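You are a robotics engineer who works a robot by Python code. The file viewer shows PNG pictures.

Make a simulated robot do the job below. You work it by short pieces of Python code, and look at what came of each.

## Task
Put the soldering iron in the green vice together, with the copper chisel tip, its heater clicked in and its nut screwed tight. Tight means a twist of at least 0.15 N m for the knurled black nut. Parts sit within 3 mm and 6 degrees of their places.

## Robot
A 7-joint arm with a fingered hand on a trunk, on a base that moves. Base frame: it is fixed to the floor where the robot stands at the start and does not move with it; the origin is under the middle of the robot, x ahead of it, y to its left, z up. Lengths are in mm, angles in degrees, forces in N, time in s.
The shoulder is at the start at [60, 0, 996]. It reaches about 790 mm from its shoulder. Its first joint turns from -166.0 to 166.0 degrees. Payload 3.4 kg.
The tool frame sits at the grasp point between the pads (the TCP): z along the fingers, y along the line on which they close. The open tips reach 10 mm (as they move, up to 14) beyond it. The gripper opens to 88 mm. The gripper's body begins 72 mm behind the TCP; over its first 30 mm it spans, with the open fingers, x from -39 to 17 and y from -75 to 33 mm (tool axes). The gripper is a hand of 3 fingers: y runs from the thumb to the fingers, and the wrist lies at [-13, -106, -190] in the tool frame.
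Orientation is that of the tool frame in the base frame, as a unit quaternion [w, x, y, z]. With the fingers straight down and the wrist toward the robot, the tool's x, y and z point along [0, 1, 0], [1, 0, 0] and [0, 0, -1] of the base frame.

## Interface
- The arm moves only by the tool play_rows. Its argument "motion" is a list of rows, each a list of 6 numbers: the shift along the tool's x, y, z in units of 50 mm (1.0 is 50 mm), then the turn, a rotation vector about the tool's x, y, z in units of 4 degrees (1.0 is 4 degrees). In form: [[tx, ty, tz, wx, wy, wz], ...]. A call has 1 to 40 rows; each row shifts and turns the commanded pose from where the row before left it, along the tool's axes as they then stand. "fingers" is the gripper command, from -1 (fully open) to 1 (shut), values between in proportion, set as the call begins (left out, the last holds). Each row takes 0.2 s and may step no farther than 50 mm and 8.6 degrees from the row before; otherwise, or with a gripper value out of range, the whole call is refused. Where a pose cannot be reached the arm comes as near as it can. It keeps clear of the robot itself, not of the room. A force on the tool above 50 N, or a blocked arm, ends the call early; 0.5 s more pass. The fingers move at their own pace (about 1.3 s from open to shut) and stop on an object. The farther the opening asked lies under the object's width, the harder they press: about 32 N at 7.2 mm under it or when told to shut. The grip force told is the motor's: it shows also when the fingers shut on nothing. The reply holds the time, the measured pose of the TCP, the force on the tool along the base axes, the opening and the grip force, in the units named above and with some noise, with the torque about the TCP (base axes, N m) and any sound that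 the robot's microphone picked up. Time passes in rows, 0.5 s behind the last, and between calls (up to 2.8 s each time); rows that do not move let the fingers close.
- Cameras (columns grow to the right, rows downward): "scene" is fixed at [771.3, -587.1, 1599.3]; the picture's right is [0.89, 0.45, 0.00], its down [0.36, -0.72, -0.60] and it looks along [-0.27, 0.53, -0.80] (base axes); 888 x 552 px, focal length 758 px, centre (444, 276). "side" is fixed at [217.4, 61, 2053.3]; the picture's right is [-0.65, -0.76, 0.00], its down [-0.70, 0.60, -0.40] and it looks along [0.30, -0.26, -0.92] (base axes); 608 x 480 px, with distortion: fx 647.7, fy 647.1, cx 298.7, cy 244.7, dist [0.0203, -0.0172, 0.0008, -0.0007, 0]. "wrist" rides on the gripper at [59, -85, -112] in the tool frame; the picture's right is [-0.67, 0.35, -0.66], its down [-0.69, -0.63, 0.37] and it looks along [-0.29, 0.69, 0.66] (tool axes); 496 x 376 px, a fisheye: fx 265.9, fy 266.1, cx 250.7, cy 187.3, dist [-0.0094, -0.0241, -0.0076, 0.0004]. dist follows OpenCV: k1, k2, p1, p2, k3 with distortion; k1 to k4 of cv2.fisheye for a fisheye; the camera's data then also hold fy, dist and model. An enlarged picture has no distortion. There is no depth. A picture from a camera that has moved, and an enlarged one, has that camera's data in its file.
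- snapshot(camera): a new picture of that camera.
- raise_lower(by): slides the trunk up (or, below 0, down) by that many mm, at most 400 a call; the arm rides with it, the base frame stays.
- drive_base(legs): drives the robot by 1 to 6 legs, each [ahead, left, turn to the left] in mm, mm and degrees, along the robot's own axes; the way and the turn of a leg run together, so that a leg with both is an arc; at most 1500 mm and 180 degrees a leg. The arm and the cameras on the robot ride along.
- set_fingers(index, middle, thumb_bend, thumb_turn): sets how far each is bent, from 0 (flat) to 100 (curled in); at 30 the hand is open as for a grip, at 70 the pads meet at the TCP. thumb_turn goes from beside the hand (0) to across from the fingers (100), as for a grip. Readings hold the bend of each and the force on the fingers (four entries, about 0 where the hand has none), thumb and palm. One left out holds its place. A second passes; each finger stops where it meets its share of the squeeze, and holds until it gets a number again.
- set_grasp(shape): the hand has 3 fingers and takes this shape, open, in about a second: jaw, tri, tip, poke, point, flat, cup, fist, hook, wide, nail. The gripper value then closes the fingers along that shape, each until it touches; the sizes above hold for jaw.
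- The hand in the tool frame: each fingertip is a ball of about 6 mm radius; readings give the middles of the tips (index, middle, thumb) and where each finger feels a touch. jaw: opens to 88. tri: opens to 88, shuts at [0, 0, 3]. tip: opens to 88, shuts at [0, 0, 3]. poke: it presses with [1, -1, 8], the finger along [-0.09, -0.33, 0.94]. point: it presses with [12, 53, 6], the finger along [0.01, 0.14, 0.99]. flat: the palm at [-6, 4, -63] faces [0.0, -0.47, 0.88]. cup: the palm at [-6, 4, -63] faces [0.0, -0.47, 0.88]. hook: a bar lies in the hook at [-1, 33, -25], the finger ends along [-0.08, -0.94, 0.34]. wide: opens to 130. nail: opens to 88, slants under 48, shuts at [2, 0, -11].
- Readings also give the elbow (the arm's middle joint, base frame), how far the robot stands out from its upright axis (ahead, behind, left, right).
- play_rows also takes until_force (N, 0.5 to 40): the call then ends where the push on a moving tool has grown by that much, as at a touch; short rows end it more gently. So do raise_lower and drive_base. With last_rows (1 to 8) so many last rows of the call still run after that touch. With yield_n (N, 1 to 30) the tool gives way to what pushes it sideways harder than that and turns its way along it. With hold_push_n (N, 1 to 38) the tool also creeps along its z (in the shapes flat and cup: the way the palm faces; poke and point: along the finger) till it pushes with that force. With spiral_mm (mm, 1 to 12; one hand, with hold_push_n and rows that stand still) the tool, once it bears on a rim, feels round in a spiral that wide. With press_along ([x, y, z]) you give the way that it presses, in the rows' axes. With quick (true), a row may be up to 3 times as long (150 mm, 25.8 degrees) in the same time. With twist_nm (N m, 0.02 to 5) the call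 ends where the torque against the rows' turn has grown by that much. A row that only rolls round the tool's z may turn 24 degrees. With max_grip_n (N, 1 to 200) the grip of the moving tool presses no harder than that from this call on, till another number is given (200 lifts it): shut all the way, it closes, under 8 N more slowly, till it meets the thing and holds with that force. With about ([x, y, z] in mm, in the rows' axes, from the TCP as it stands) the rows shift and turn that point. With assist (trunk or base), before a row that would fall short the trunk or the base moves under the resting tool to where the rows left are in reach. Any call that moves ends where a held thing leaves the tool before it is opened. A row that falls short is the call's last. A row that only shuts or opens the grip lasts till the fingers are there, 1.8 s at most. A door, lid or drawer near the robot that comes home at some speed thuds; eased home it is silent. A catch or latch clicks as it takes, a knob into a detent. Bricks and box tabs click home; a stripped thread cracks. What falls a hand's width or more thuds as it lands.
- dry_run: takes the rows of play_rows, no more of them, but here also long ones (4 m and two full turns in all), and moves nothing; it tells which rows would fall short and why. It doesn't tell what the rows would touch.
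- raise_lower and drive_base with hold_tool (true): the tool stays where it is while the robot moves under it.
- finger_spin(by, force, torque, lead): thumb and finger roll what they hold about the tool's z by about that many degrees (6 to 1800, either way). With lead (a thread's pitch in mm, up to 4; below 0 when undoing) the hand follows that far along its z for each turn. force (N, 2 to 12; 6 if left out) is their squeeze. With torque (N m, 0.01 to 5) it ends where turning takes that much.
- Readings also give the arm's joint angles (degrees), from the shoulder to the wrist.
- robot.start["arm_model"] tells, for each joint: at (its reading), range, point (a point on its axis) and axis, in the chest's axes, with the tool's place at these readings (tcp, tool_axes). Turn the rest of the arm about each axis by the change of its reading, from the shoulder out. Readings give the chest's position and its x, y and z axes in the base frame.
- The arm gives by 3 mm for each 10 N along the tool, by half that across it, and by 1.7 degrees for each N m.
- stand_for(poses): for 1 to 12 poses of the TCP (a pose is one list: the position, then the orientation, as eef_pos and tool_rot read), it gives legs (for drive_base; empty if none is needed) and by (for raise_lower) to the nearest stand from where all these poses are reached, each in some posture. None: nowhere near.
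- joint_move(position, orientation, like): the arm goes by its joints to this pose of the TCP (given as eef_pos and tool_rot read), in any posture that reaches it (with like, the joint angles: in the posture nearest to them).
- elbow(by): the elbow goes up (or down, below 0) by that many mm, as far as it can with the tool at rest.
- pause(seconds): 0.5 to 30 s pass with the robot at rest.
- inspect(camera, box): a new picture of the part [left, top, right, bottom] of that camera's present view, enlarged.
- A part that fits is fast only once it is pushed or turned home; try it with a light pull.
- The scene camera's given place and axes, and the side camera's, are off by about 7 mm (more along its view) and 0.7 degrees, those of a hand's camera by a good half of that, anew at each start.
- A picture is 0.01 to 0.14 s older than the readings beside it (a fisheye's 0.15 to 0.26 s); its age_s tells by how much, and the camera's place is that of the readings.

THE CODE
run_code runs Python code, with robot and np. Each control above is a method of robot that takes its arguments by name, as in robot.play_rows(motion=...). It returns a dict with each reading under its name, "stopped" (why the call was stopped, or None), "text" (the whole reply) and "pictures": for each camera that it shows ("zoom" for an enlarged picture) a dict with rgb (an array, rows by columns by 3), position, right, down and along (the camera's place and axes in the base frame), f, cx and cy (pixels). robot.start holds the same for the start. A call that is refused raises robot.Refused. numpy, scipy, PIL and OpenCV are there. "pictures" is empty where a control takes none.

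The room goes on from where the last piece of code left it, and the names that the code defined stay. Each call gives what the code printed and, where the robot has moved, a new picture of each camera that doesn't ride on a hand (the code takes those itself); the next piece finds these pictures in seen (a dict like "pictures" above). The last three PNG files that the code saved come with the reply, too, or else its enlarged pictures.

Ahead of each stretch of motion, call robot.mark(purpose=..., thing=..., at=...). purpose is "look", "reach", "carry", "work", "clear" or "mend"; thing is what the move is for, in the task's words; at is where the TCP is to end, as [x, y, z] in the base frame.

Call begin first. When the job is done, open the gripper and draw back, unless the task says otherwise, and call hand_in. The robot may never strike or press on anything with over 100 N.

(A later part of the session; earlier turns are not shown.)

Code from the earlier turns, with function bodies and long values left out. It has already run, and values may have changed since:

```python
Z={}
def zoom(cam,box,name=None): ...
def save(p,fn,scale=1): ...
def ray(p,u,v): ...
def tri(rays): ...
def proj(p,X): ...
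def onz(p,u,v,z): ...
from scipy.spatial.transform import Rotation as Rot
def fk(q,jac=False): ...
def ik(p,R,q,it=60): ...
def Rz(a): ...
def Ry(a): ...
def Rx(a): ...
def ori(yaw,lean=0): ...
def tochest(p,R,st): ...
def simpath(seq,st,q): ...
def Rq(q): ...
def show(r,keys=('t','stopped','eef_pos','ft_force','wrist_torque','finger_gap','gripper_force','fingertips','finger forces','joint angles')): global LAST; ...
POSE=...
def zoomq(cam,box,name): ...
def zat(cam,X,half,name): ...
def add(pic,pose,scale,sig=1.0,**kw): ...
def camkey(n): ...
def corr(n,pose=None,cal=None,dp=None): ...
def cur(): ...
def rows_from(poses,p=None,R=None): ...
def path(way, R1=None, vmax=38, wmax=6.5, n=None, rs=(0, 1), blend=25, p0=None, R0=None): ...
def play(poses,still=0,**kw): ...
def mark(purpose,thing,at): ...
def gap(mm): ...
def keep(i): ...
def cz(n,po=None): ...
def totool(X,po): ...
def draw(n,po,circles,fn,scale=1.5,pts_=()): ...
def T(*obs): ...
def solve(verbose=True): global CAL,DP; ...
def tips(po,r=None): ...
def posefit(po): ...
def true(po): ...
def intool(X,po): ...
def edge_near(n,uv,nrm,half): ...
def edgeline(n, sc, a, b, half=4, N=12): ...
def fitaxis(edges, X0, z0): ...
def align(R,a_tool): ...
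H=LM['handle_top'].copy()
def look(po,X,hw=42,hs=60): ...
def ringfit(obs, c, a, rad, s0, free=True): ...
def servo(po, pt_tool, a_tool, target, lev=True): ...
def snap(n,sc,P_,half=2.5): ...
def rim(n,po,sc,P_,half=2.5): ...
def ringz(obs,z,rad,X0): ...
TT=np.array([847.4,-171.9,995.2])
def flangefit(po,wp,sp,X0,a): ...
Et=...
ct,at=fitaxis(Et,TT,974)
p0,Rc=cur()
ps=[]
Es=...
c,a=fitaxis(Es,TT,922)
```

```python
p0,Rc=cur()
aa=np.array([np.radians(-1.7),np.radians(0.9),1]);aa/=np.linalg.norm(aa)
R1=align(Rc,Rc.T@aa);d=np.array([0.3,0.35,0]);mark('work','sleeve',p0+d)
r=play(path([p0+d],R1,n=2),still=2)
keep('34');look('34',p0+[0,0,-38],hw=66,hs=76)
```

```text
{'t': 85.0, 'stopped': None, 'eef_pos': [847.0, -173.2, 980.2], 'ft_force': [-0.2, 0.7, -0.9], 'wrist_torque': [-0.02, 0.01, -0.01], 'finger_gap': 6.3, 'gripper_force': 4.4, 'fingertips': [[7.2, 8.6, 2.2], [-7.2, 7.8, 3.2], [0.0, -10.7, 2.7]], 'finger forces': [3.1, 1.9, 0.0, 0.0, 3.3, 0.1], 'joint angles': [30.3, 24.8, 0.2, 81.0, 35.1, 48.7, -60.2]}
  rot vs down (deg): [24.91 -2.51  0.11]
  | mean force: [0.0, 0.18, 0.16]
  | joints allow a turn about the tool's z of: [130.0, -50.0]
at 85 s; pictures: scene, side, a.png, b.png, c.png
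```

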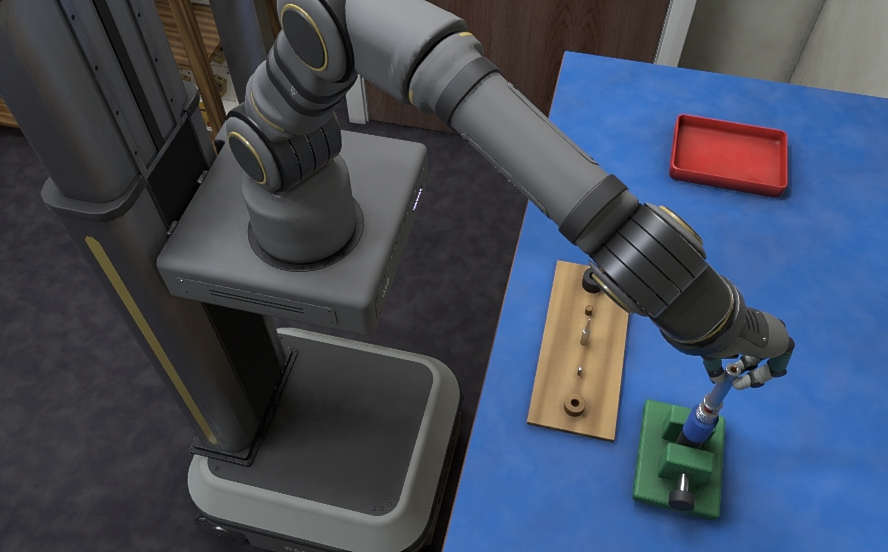

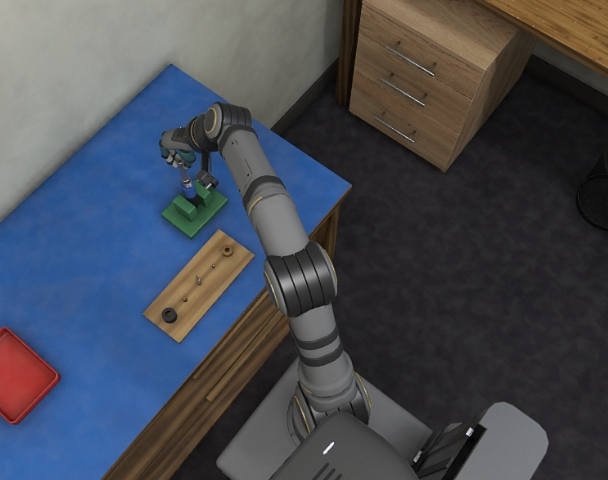

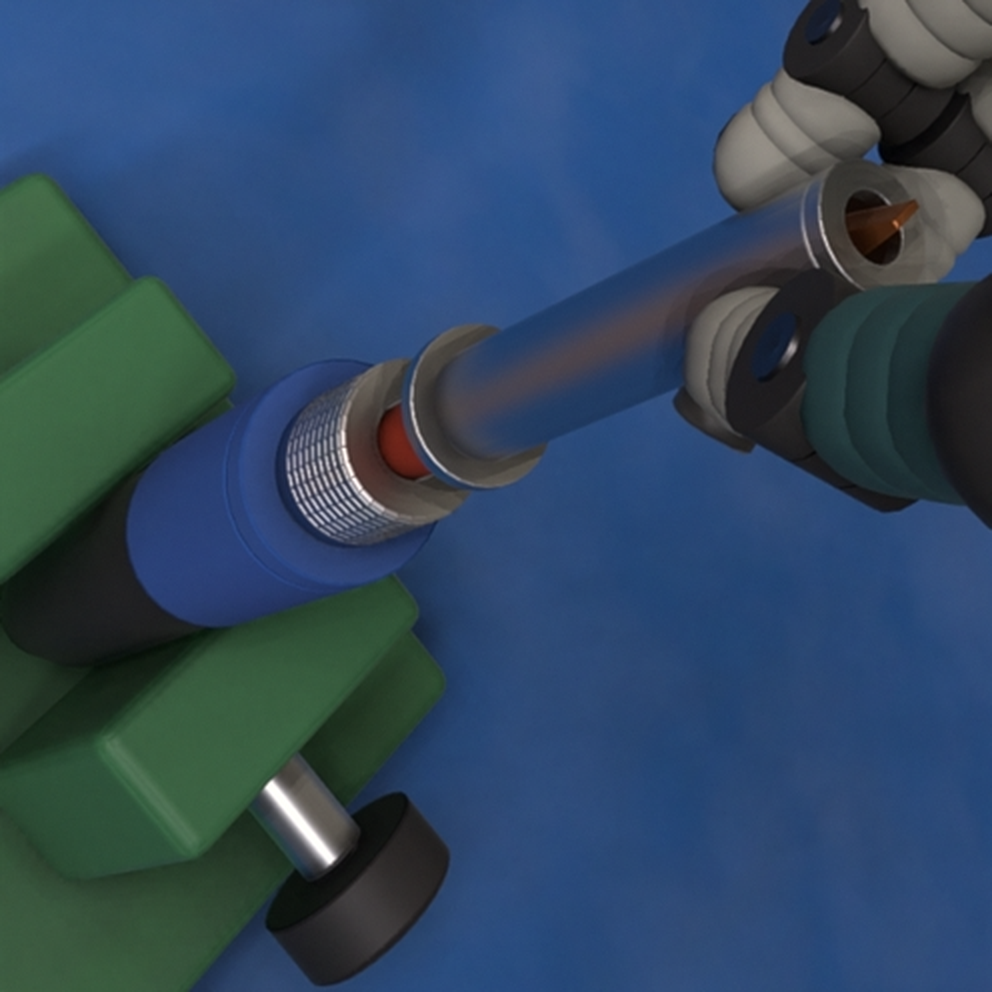

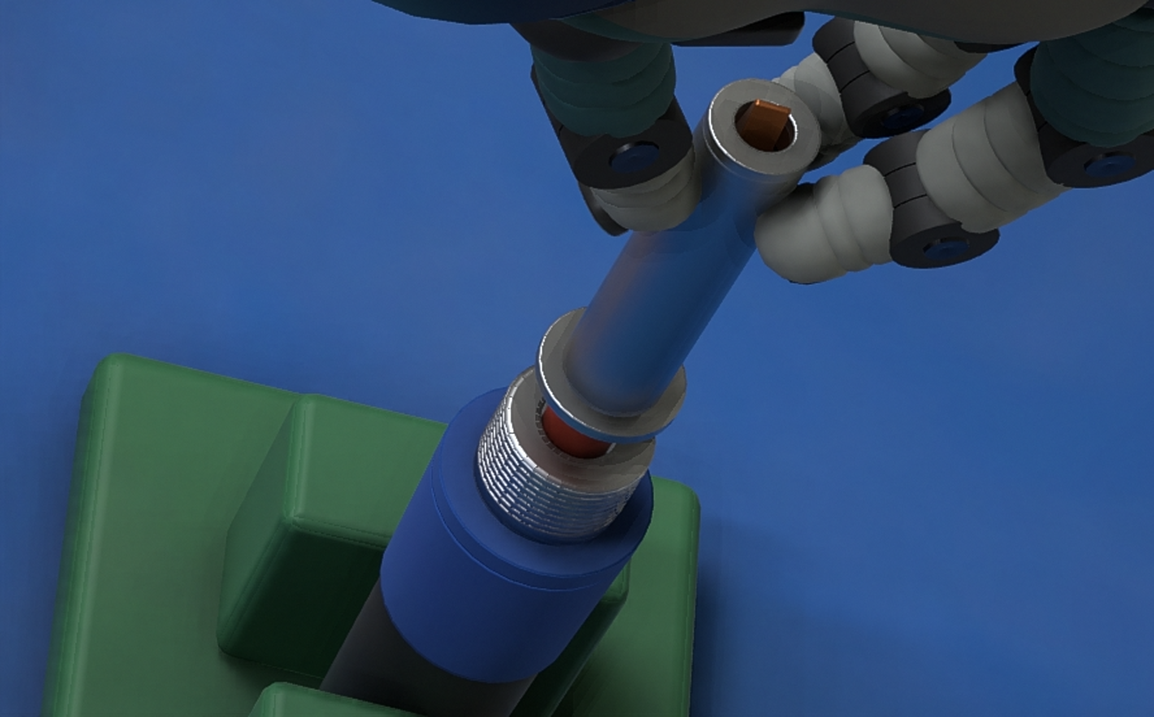

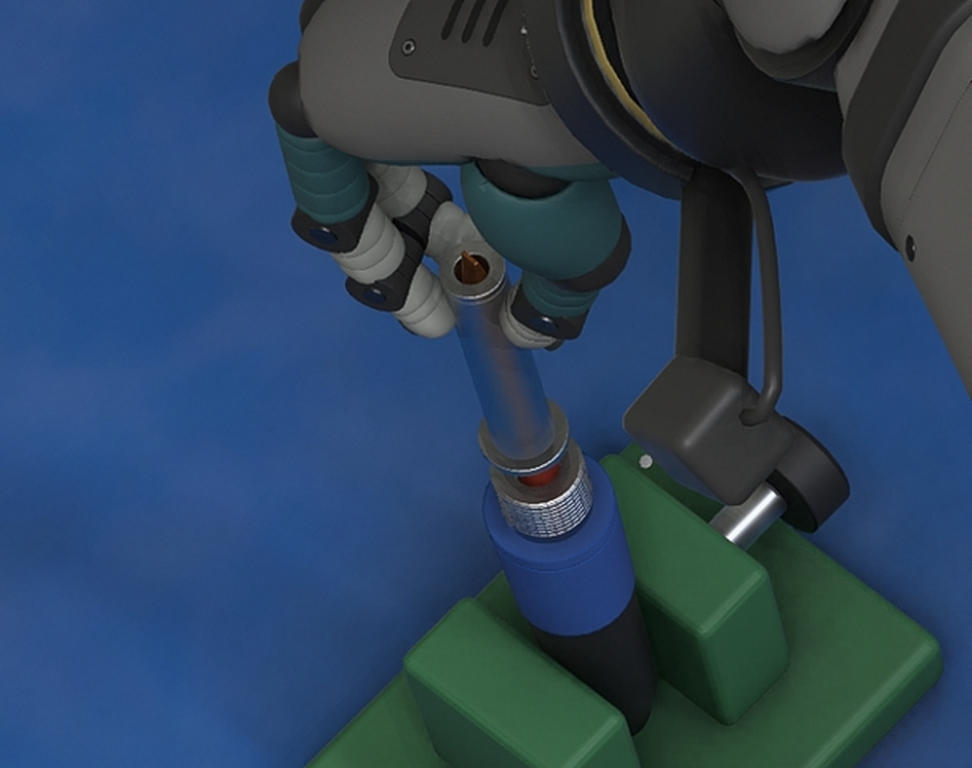

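```python
f=T(('sc_34',None,1.3,612,370),('si_34',None,1.6,524,432));s=T(('sc_34',None,1.3,766,127),('si_34',None,1.6,471,268))
p0,Rc=cur();mark('carry','sleeve',p0+[0,0,-12.5])
ps=[(p0+[-0.15,0,-d],Rc) for d in(1,2.2,3.6,5.2,7,9,11,12.5,13.5,14.5,15.5,16.5)]
r=play(ps,still=1,until_force=3)
keep('35');look('35',cur()[0]+[0,0,-30],hw=66,hs=76)
```

```text
[ 847.2 -171.8  926.3] [0.02 0.02]
[ 847.8 -172.1  990.1] [0.03 0.03]
{'t': 86.7, 'stopped': "stopped in row 6: the force on the tool changed by as much as was asked; the commanded pose now lies on the row's line, as far along as the tool got", 'eef_pos': [846.1, -174.2, 977.5], 'ft_force': [-0.2, 0.1, 1.4], 'wrist_torque': [0.03, 0.0, 0.01], 'finger_gap': 6.7, 'gripper_force': 4.8, 'fingertips': [[6.5, 9.6, 2.5], [-7.2, 7.8, 3.2], [-0.7, -9.0, 2.2]], 'finger forces': [3.6, 2.2, 0.1, 0.1, 4.2, 0.0], 'joint angles': [30.5, 24.9, 0.3, 81.7, 35.4, 48.2, -60.7]}
  rot vs down (deg): [24.9  -2.45  0.21]
  | joints allow a turn about the tool's z of: [130.0, -50.0]
at 87 s; pictures: scene, side, a.png, b.png, c.png
```

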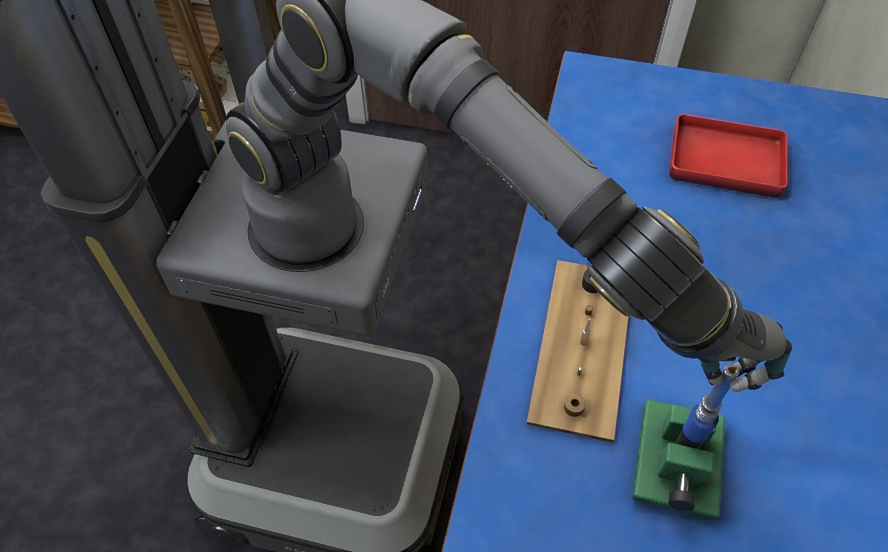

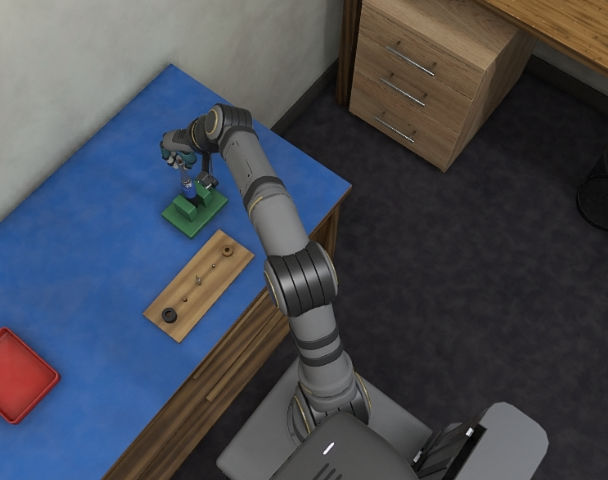

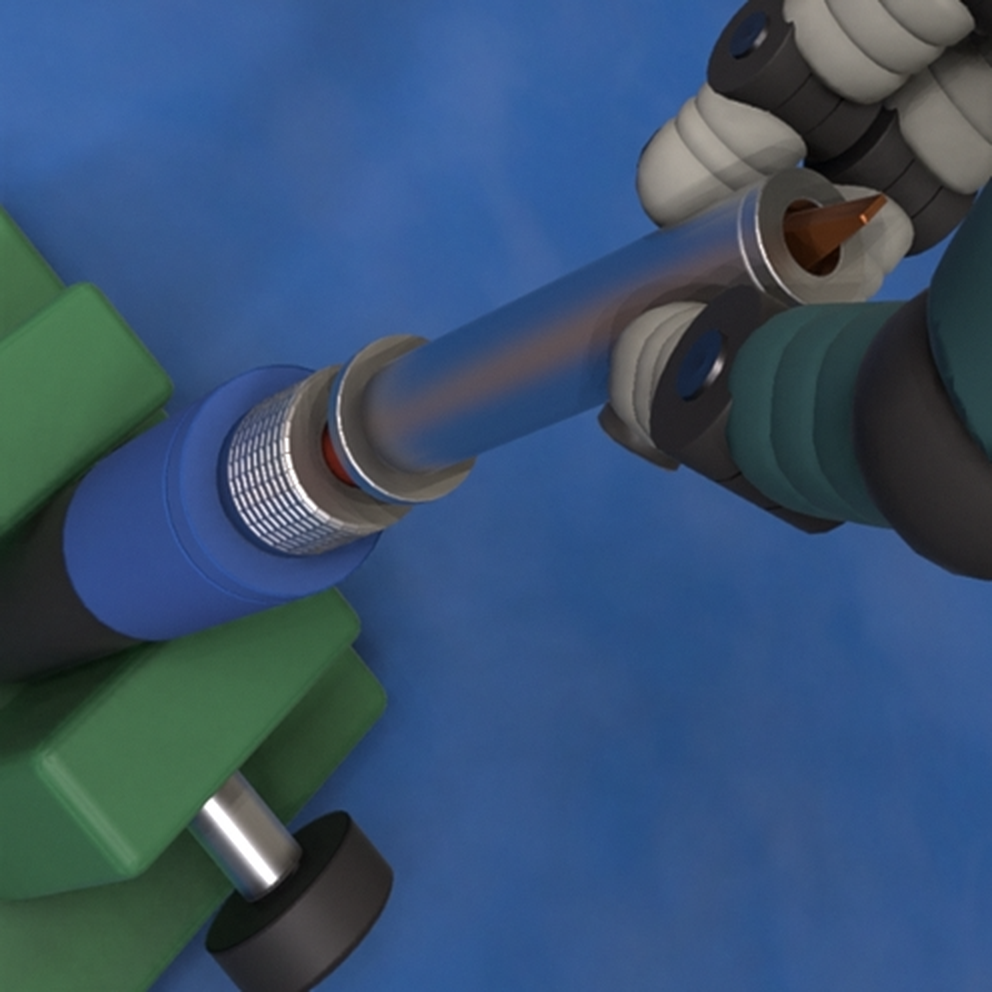

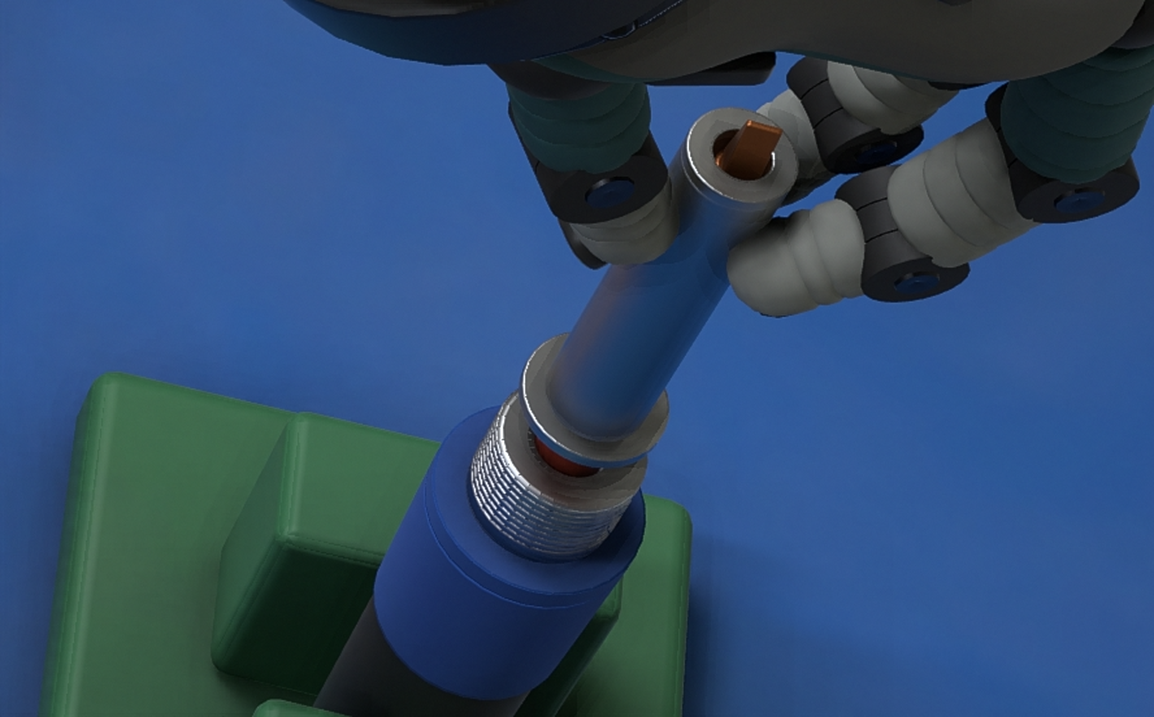

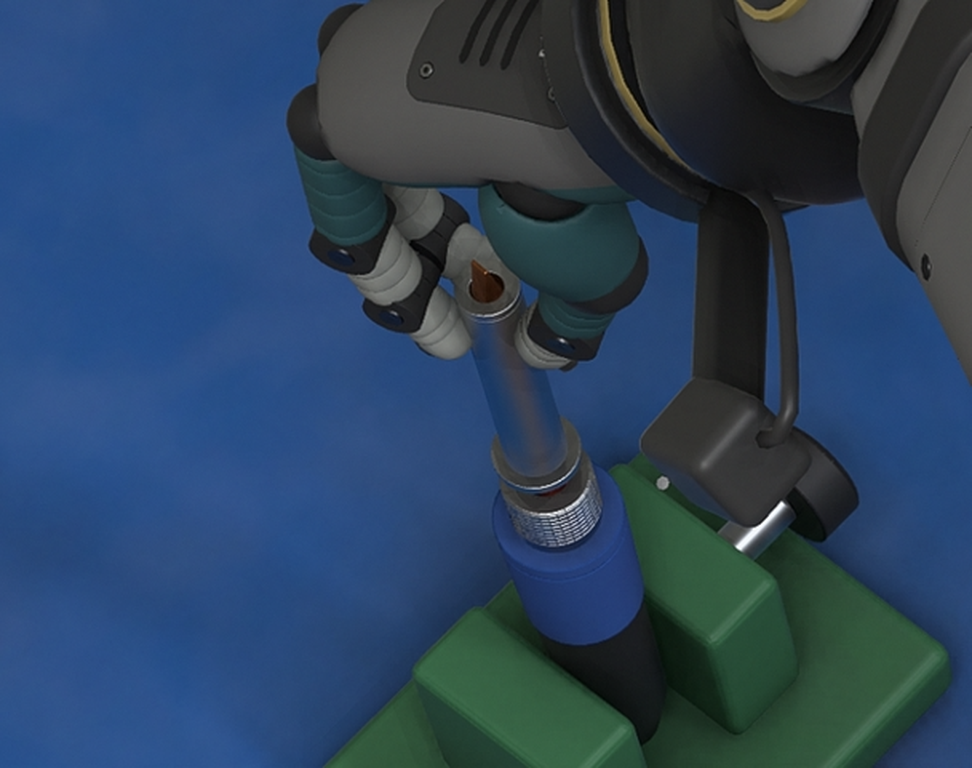

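```python
f=T(('sc_35',None,1.3,596,396),('si_35',None,1.6,536,451));s=T(('sc_35',None,1.3,743,155),('si_35',None,1.6,486,288));t=T(('sc_35',None,1.3,765,125),('si_35',None,1.6,478,264))
add('w35','35',2,1.0,handle_top=(356,448));add('si_35','35',1.6,1.0,T_s1=(426,70));posefit('35')
Es=[('w35','35',edgeline('w35',2,(438,338),(655,231)),6.47),('w35','35',edgeline('w35',2,(482,453),(598,405)),6.47),
   ('sc_35',None,edgeline('sc_35',1.3,(573,328),(608,270)),6.47),('sc_35',None,edgeline('sc_35',1.3,(668,382),(725,289)),6.47)]
c,a=fitaxis(Es,TT,921.5)
zat('scene',H+[0,0,8],22,'sc_35b');save(Z['sc_35b'],'a.png',1.3)
zat('wrist',H+[0,0,8],20,'w35b');save(Z['w35b'],'b.png',1.6)
zat('wrist',H+[0,0,76],20,'w35c');save(Z['w35c'],'c.png',1.6)
```

```text
[ 846.8 -171.5  923.4] [0.09 0.09]
[ 846.8 -172.2  987.5] [0. 0.]
[ 847.3 -172.4  995.5] [0.18 0.18]
pose 35 [ 0.56  0.3   0.22 -0.28 -0.54 -0.01]
   []
axis at z 921.5 [ 846.92 -171.5 ] tilt deg [-0.08 -0.28] res [-0.02, -0.02, -0.01, -0.01]
at 87 s; pictures: a.png, b.png, c.png
```

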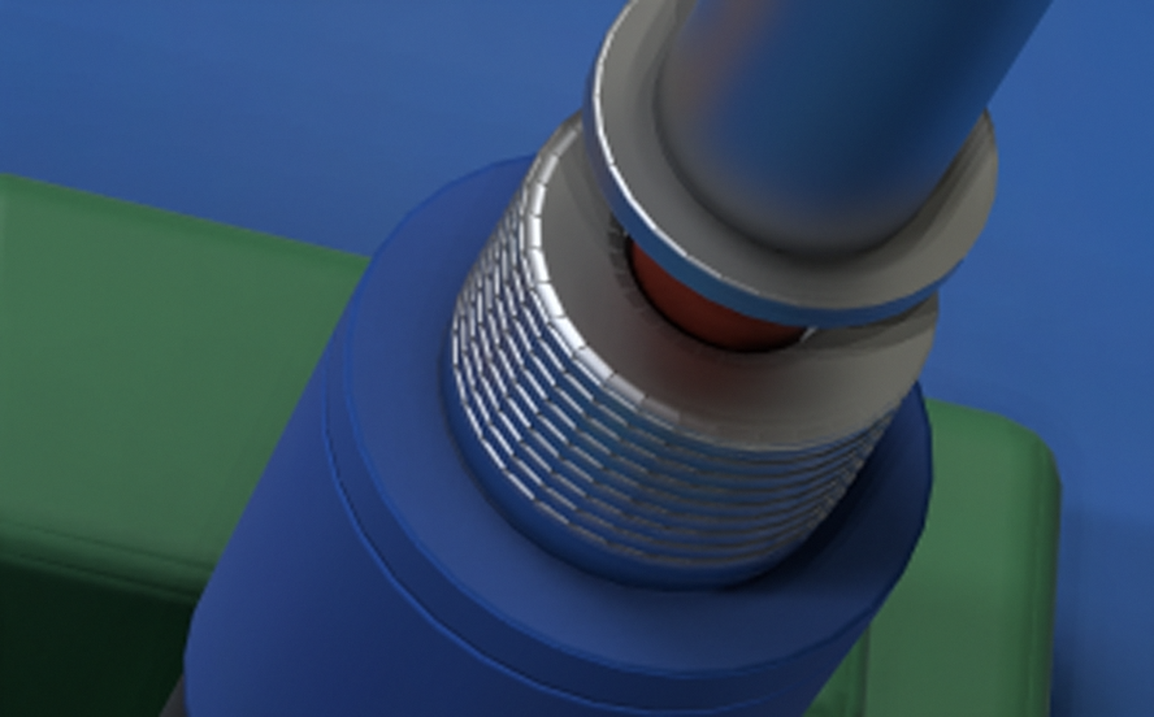

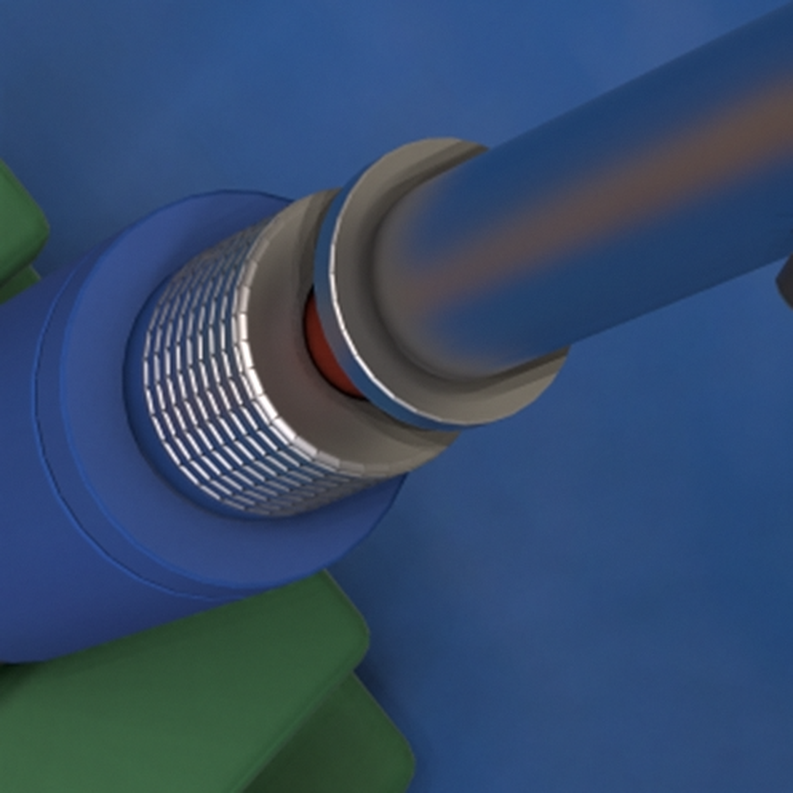

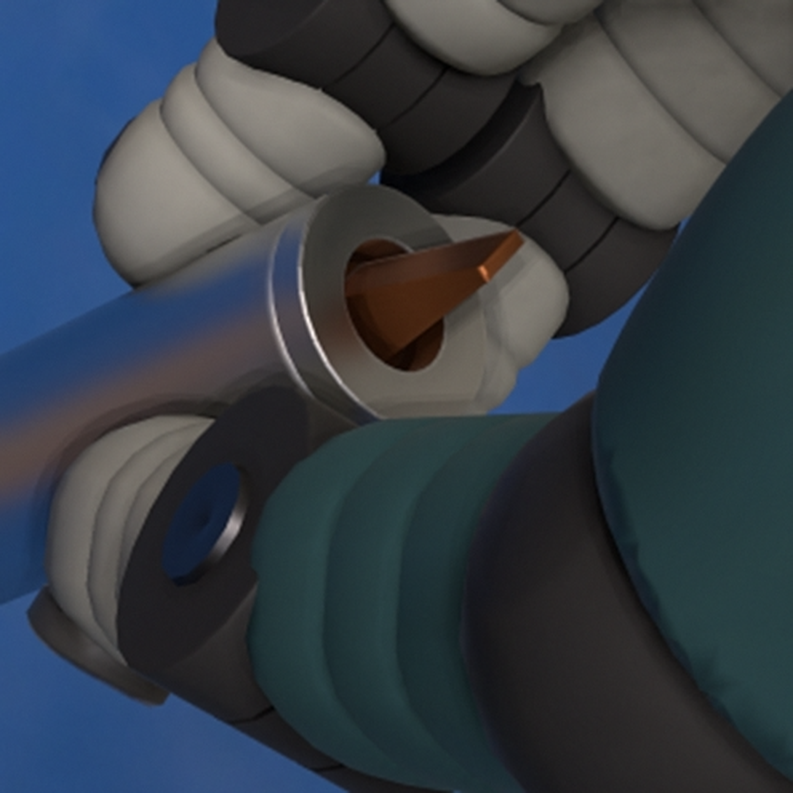

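```python
p0,Rc=cur()
aa=np.array([np.radians(0.8),np.radians(-1.1),1]);aa/=np.linalg.norm(aa)
R1=align(Rc,Rc.T@aa);d=np.array([0.6,-0.1,-0.2]);mark('work','sleeve',p0+d)
r=play(path([p0+d],R1,n=3),still=2)
keep('36');look('36',p0+[0,0,-30],hw=66,hs=76)
```

```text
{'t': 88.1, 'stopped': None, 'eef_pos': [845.2, -174.8, 976.5], 'ft_force': [-0.8, -0.3, -0.5], 'wrist_torque': [-0.03, 0.02, 0.03], 'finger_gap': 7.3, 'gripper_force': 4.3, 'fingertips': [[7.4, 9.2, 2.7], [-7.2, 7.8, 3.2], [0.0, -9.4, 2.1]], 'finger forces': [3.0, 1.7, 0.0, 0.1, 3.2, 0.1], 'joint angles': [30.3, 24.2, 0.4, 82.7, 35.3, 46.7, -61.4]}
  rot vs down (deg): [24.93 -2.94 -0.98]
  | mean force: [0.0, 0.03, -0.11]
  | joints allow a turn about the tool's z of: [130.0, -50.0]
at 88 s; pictures: scene, side, a.png, b.png, c.png
```

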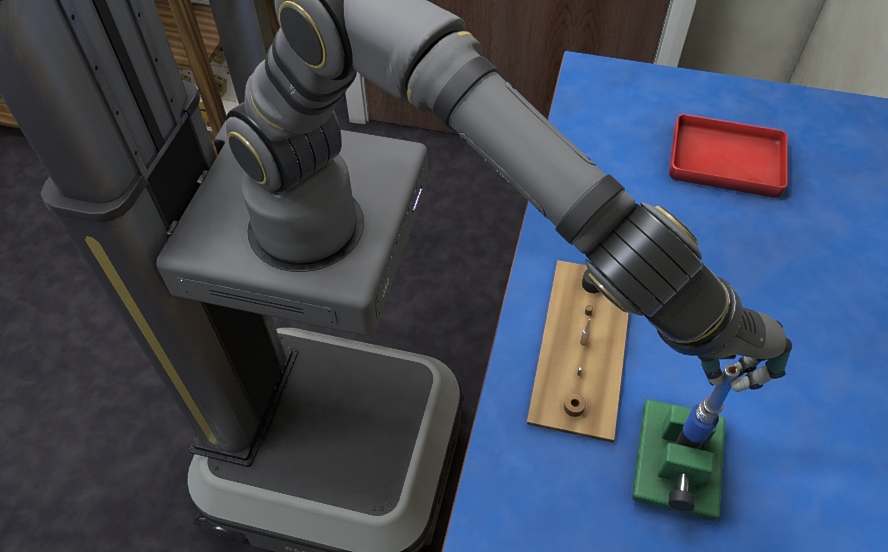

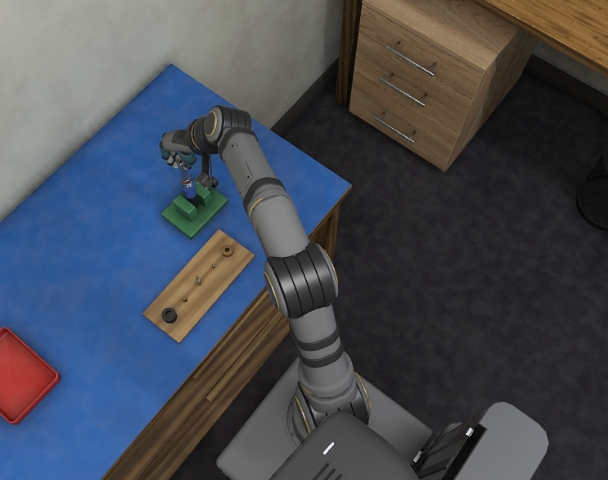

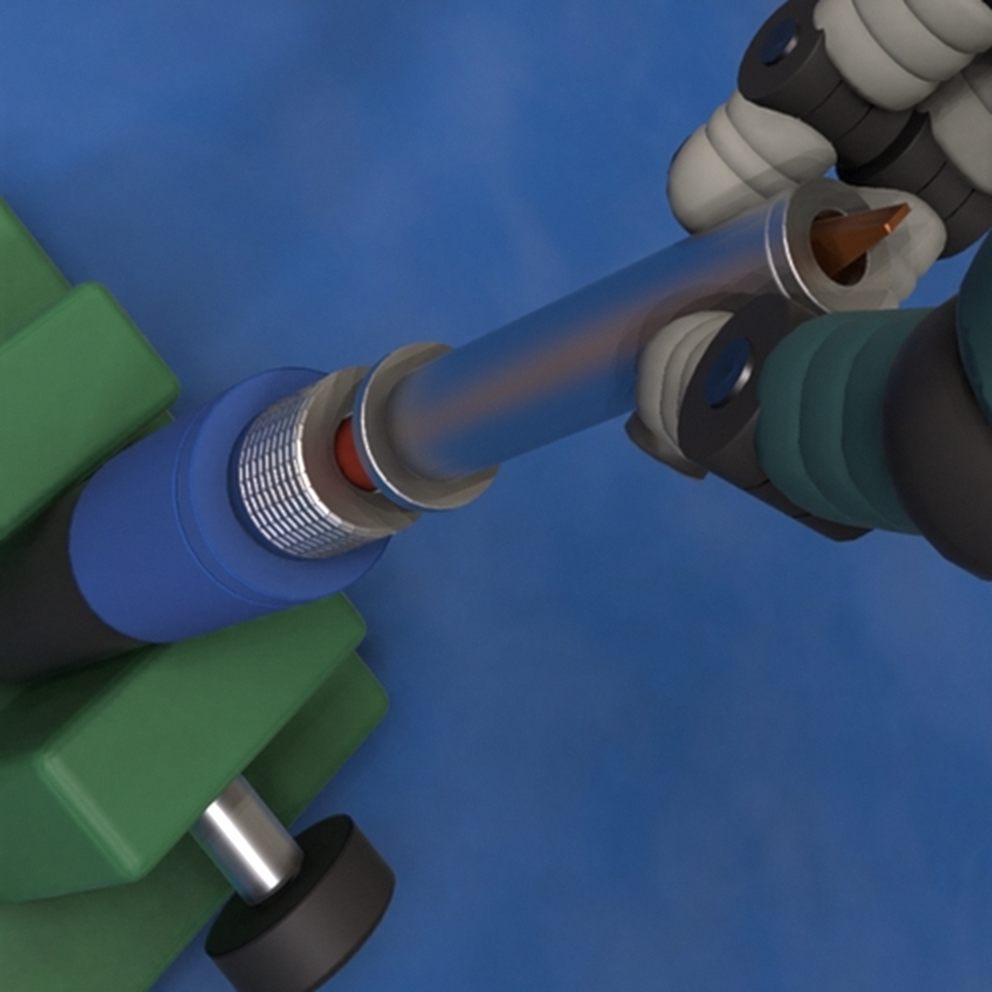

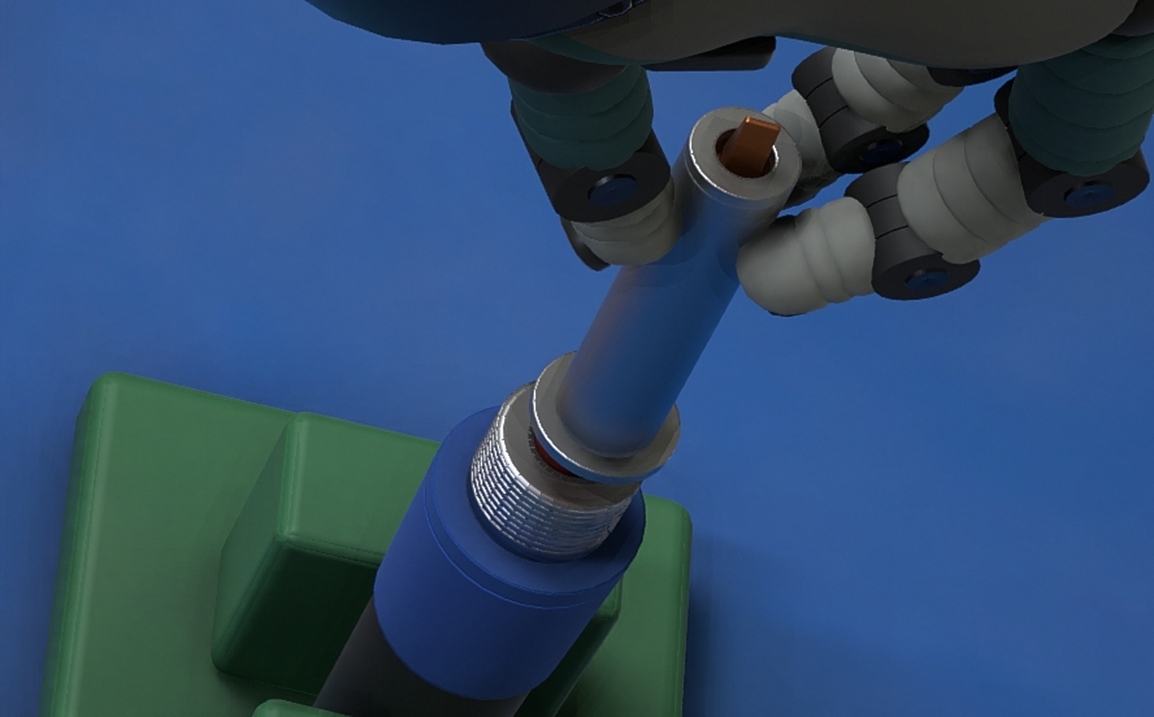

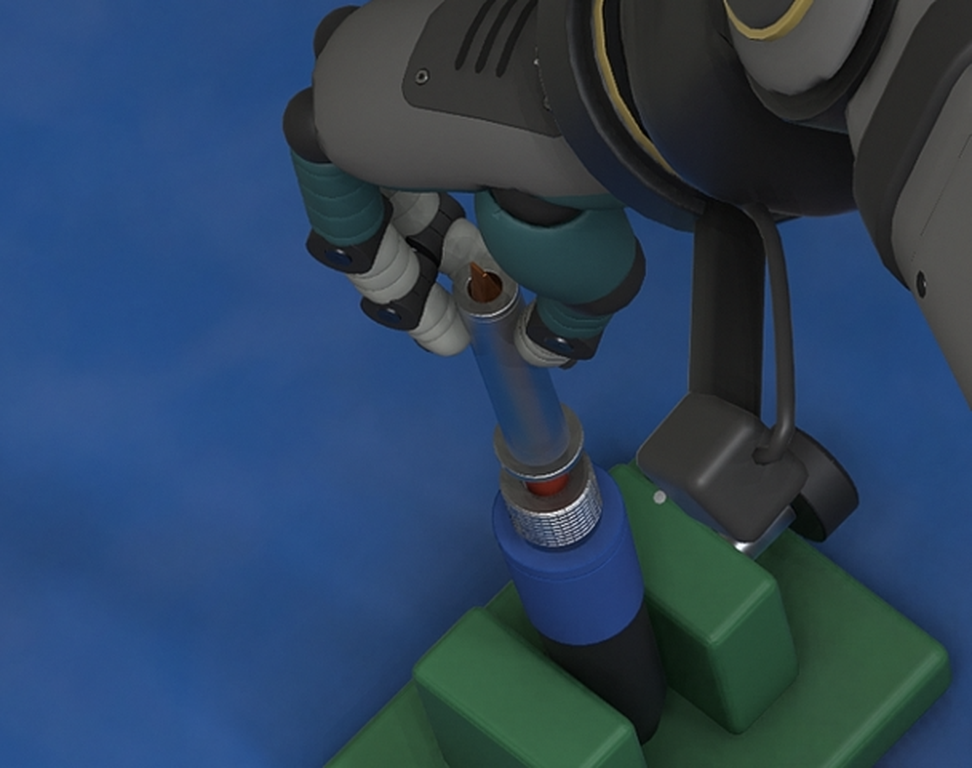

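```python
f=T(('sc_36',None,1.3,607,413),('si_36',None,1.6,539,438));s=T(('sc_36',None,1.3,747,153),('si_36',None,1.6,484,287));t=T(('sc_36',None,1.3,764,121),('si_36',None,1.6,475,264))
add('w36','36',2,1.0,handle_top=(368,452));add('si_36','36',1.6,1.0,T_s1=(422,76));posefit('36')
Es=[('w36','36',edgeline('w36',2,(462,346),(682,240)),6.47),('w36','36',edgeline('w36',2,(507,461),(625,414)),6.47),
   ('sc_36',None,edgeline('sc_36',1.3,(583,343),(618,276)),6.47),('sc_36',None,edgeline('sc_36',1.3,(680,396),(734,295)),6.47)]
c,a=fitaxis(Es,TT,921.5)
zat('scene',H+[0,0,78],13,'sc_36b');save(Z['sc_36b'],'a.png',1.1)
zat('wrist',H+[0,0,76],16,'w36c');save(Z['w36c'],'c.png',1.6)
```

```text
[ 848.6 -173.7  924. ] [0.11 0.11]
[ 847.1 -171.9  987.8] [0.03 0.03]
[ 847.2 -172.   995.8] [0.42 0.42]
pose 36 [ 0.9   0.95  0.34 -0.08  0.44 -0.01]
   []
axis at z 921.5 [ 848.9  -172.56] tilt deg [-1.64  0.4 ] res [-0.01, -0.01, 0.0, 0.0]
at 88 s; pictures: a.png, c.png
```

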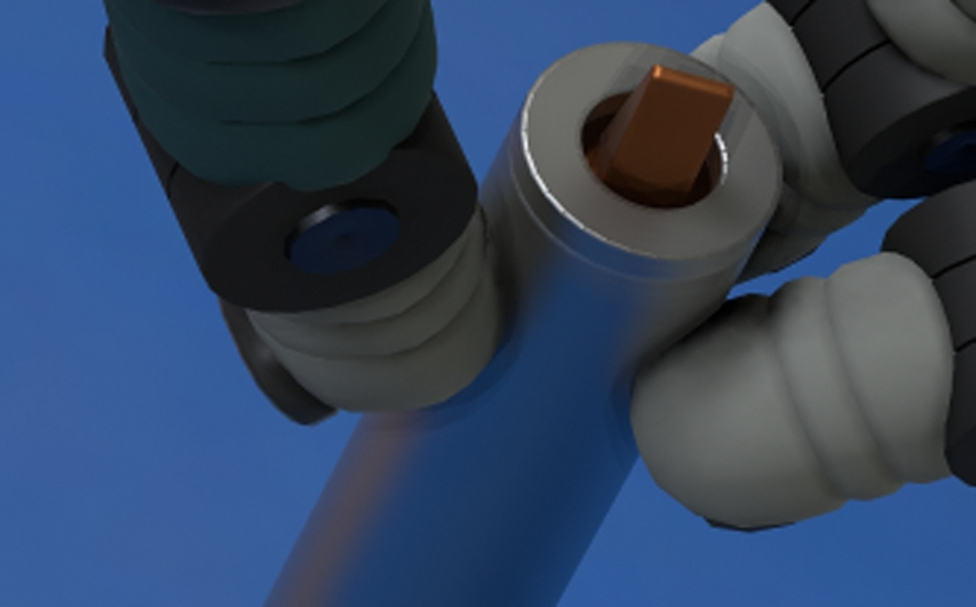

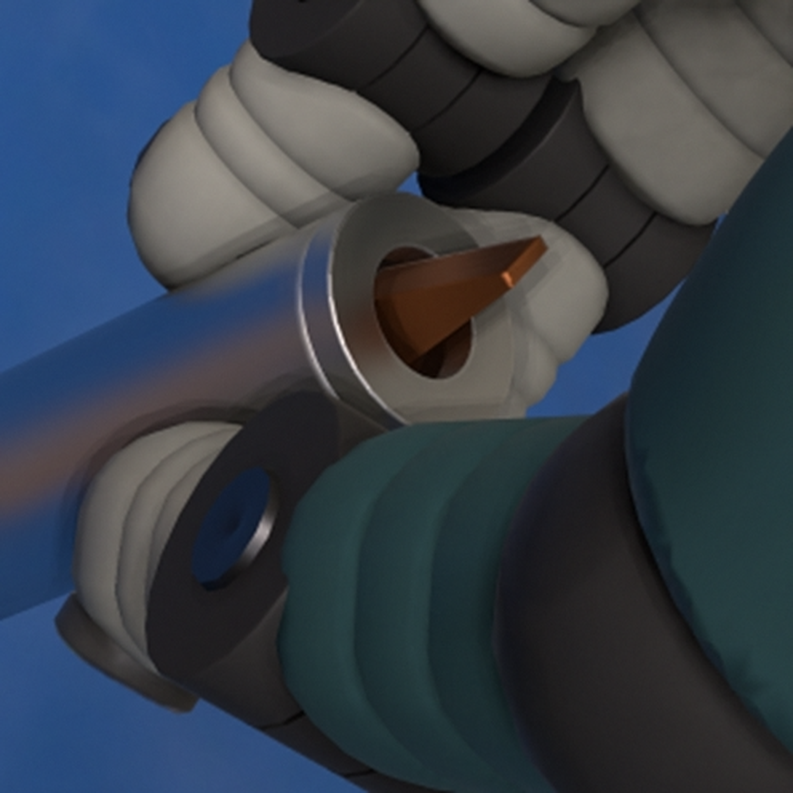

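```python
p0,Rc=cur();rv=-Rot.from_matrix(R1@POSE['35'][1].T).as_rotvec();print(np.degrees(rv))
mark('carry','sleeve',p0+[0,0,-10])
ps=[(p0+[0,0,-d],Rot.from_rotvec(rv*g).as_matrix()@Rc) for g,d in((.3,.2),(.5,.6),(.62,1.1),(.7,1.6),(.76,2.1),(.8,2.7),(.8,3.6),(.8,5),(.8,7),(.8,9),(.8,10.5),(.8,11.5),(.8,12.5),(.8,13.5))]
r=play(ps,still=1,until_force=3)
keep('37');look('37',POSE['35'][0]+[0,0,-30],hw=66,hs=76)
```

```text
[ 1.09979344e+00  7.99849773e-01 -1.86222809e-15]
{'t': 90.2, 'stopped': "stopped in row 8: the force on the tool changed by as much as was asked; the commanded pose now lies on the row's line, as far along as the tool got", 'eef_pos': [845.9, -173.7, 976.5], 'ft_force': [-0.7, -0.3, 1.7], 'wrist_torque': [0.0, 0.02, 0.05], 'finger_gap': 7.5, 'gripper_force': 5.8, 'fingertips': [[8.0, 8.6, 3.0], [-7.2, 7.8, 3.2], [1.0, -9.5, 1.9]], 'finger forces': [4.1, 2.1, 0.0, 0.0, 4.7, 0.1], 'joint angles': [30.6, 24.7, 0.6, 82.2, 35.8, 47.5, -61.3]}
  rot vs down (deg): [24.91 -2.95 -0.15]
  | joints allow a turn about the tool's z of: [130.0, -50.0]
at 90 s; pictures: scene, side, a.png, b.png, c.png
```

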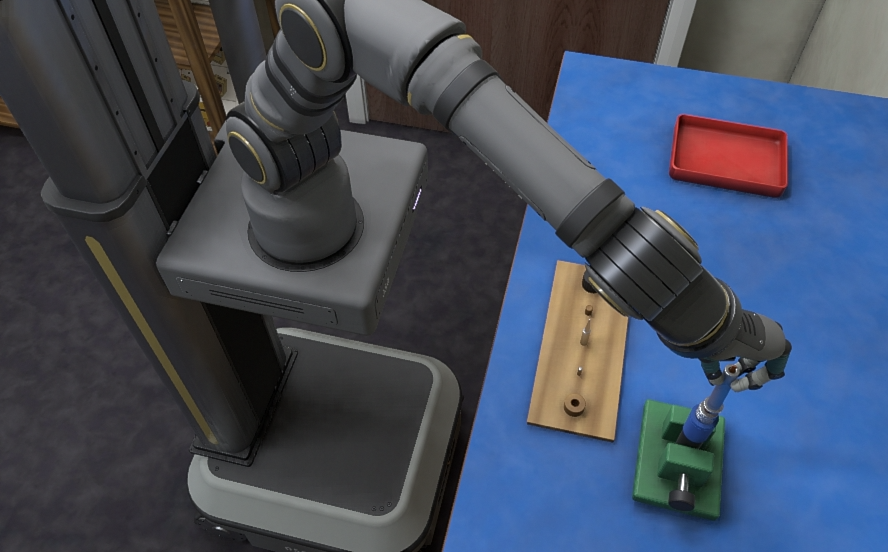

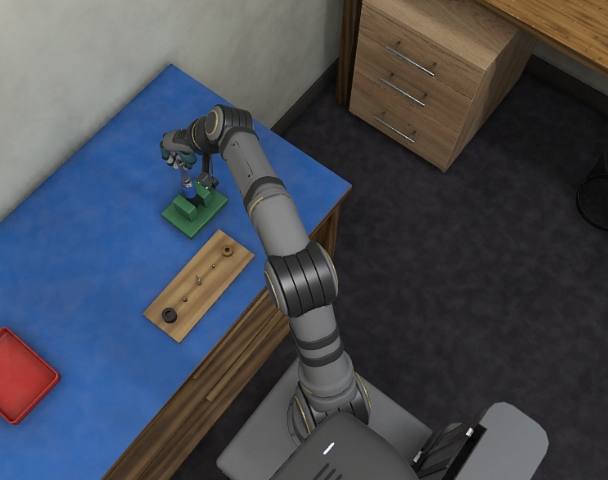

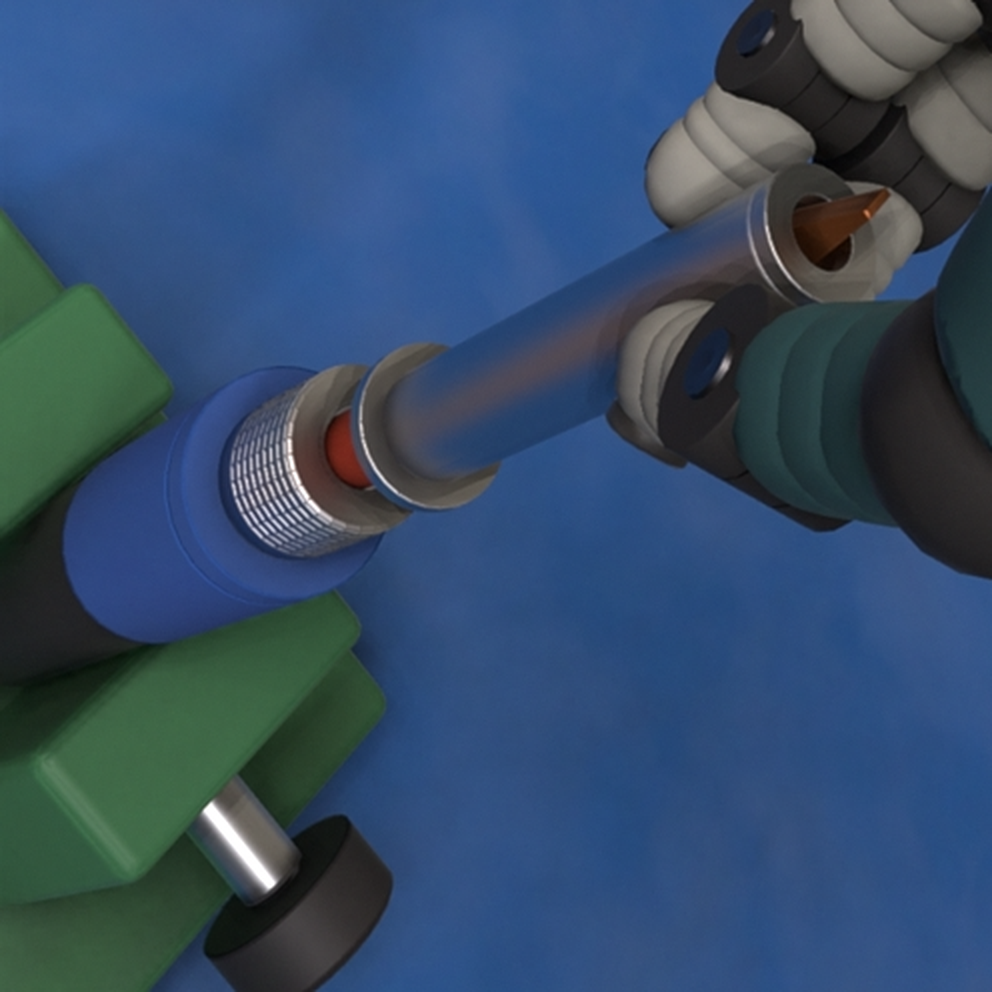

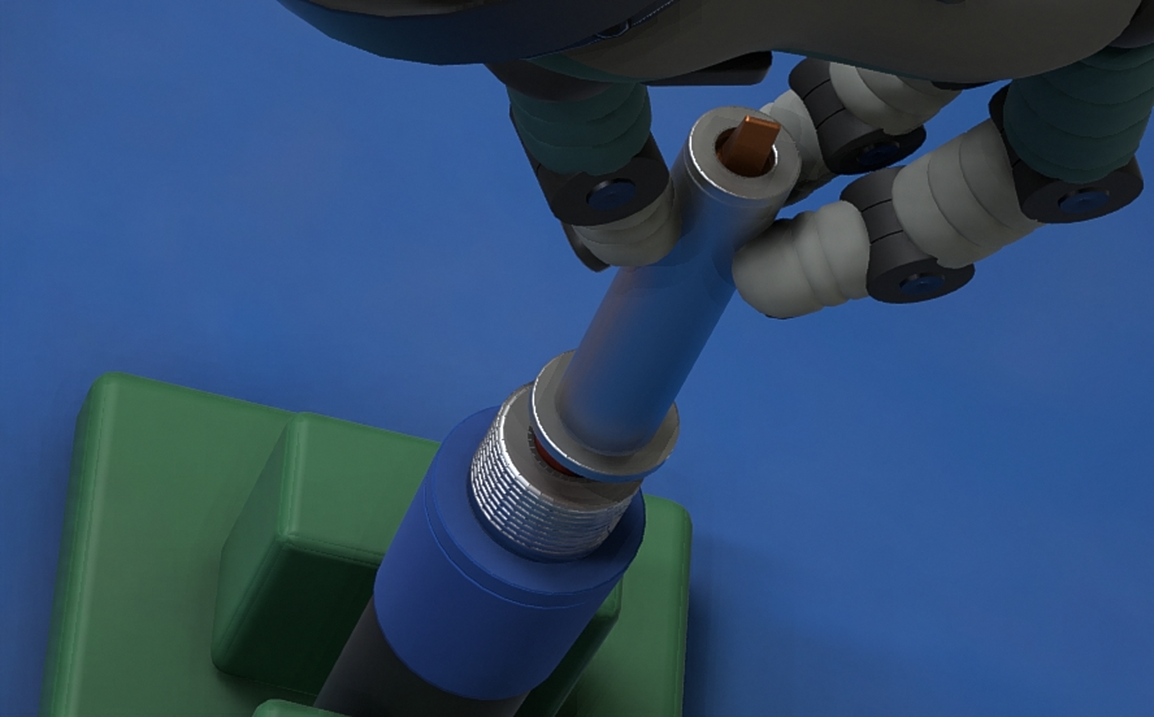

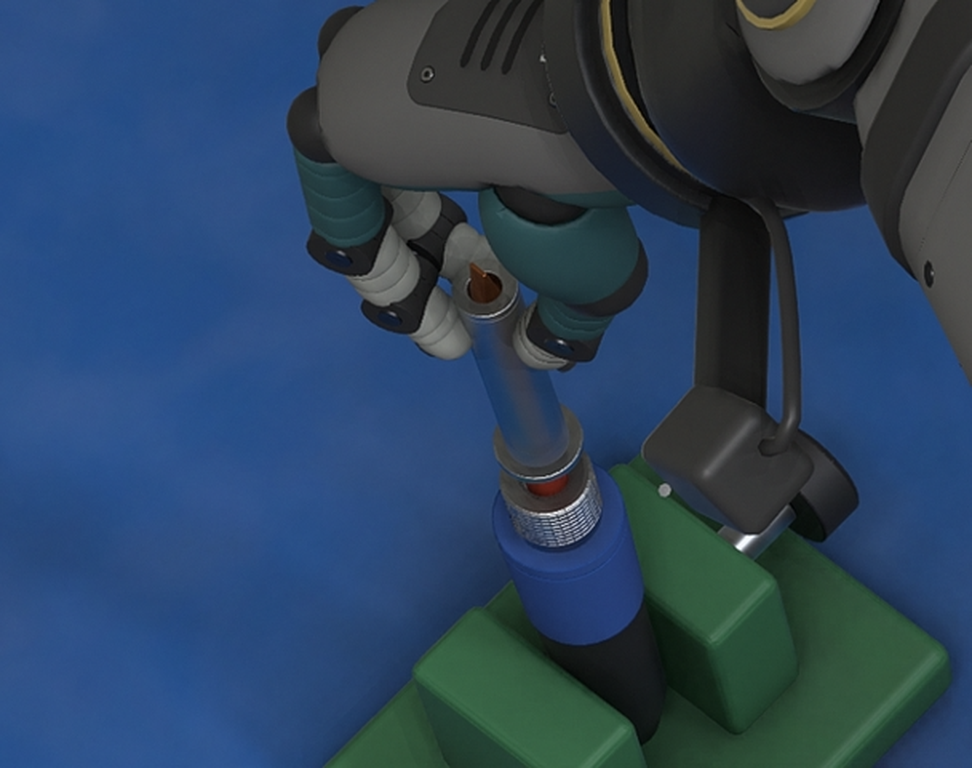

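```python
p0,Rc=cur();mark('mend','sleeve',p0+[0,0,1.8])
def swing(Rc,dx,dy,L=55.):
    aa=np.array([dx/L,dy/L,1]);aa/=np.linalg.norm(aa);return align(Rc,Rc.T@aa)
R1=swing(Rc,-0.55,0.55)
r=play([(p0+[0,0,1.8],Rc),(p0+[0,0,1.8],R1)],still=2)
keep('38');look('38',POSE['35'][0]+[0,0,-30],hw=66,hs=76)
```

```text
{'t': 91.2, 'stopped': None, 'eef_pos': [846.9, -173.8, 977.9], 'ft_force': [-0.4, -0.8, -0.3], 'wrist_torque': [-0.02, 0.02, 0.0], 'finger_gap': 6.6, 'gripper_force': 4.3, 'fingertips': [[7.1, 10.3, 3.0], [-7.2, 7.8, 3.2], [-0.2, -9.8, 2.4]], 'finger forces': [3.0, 1.6, 0.1, 0.0, 3.3, 0.0], 'joint angles': [30.6, 25.2, 0.4, 81.1, 35.5, 48.8, -60.5]}
  rot vs down (deg): [24.89 -2.62  0.58]
  | mean force: [0.1, 0.19, -0.26]
  | joints allow a turn about the tool's z of: [130.0, -50.0]
at 91 s; pictures: scene, side, a.png, b.png, c.png
```

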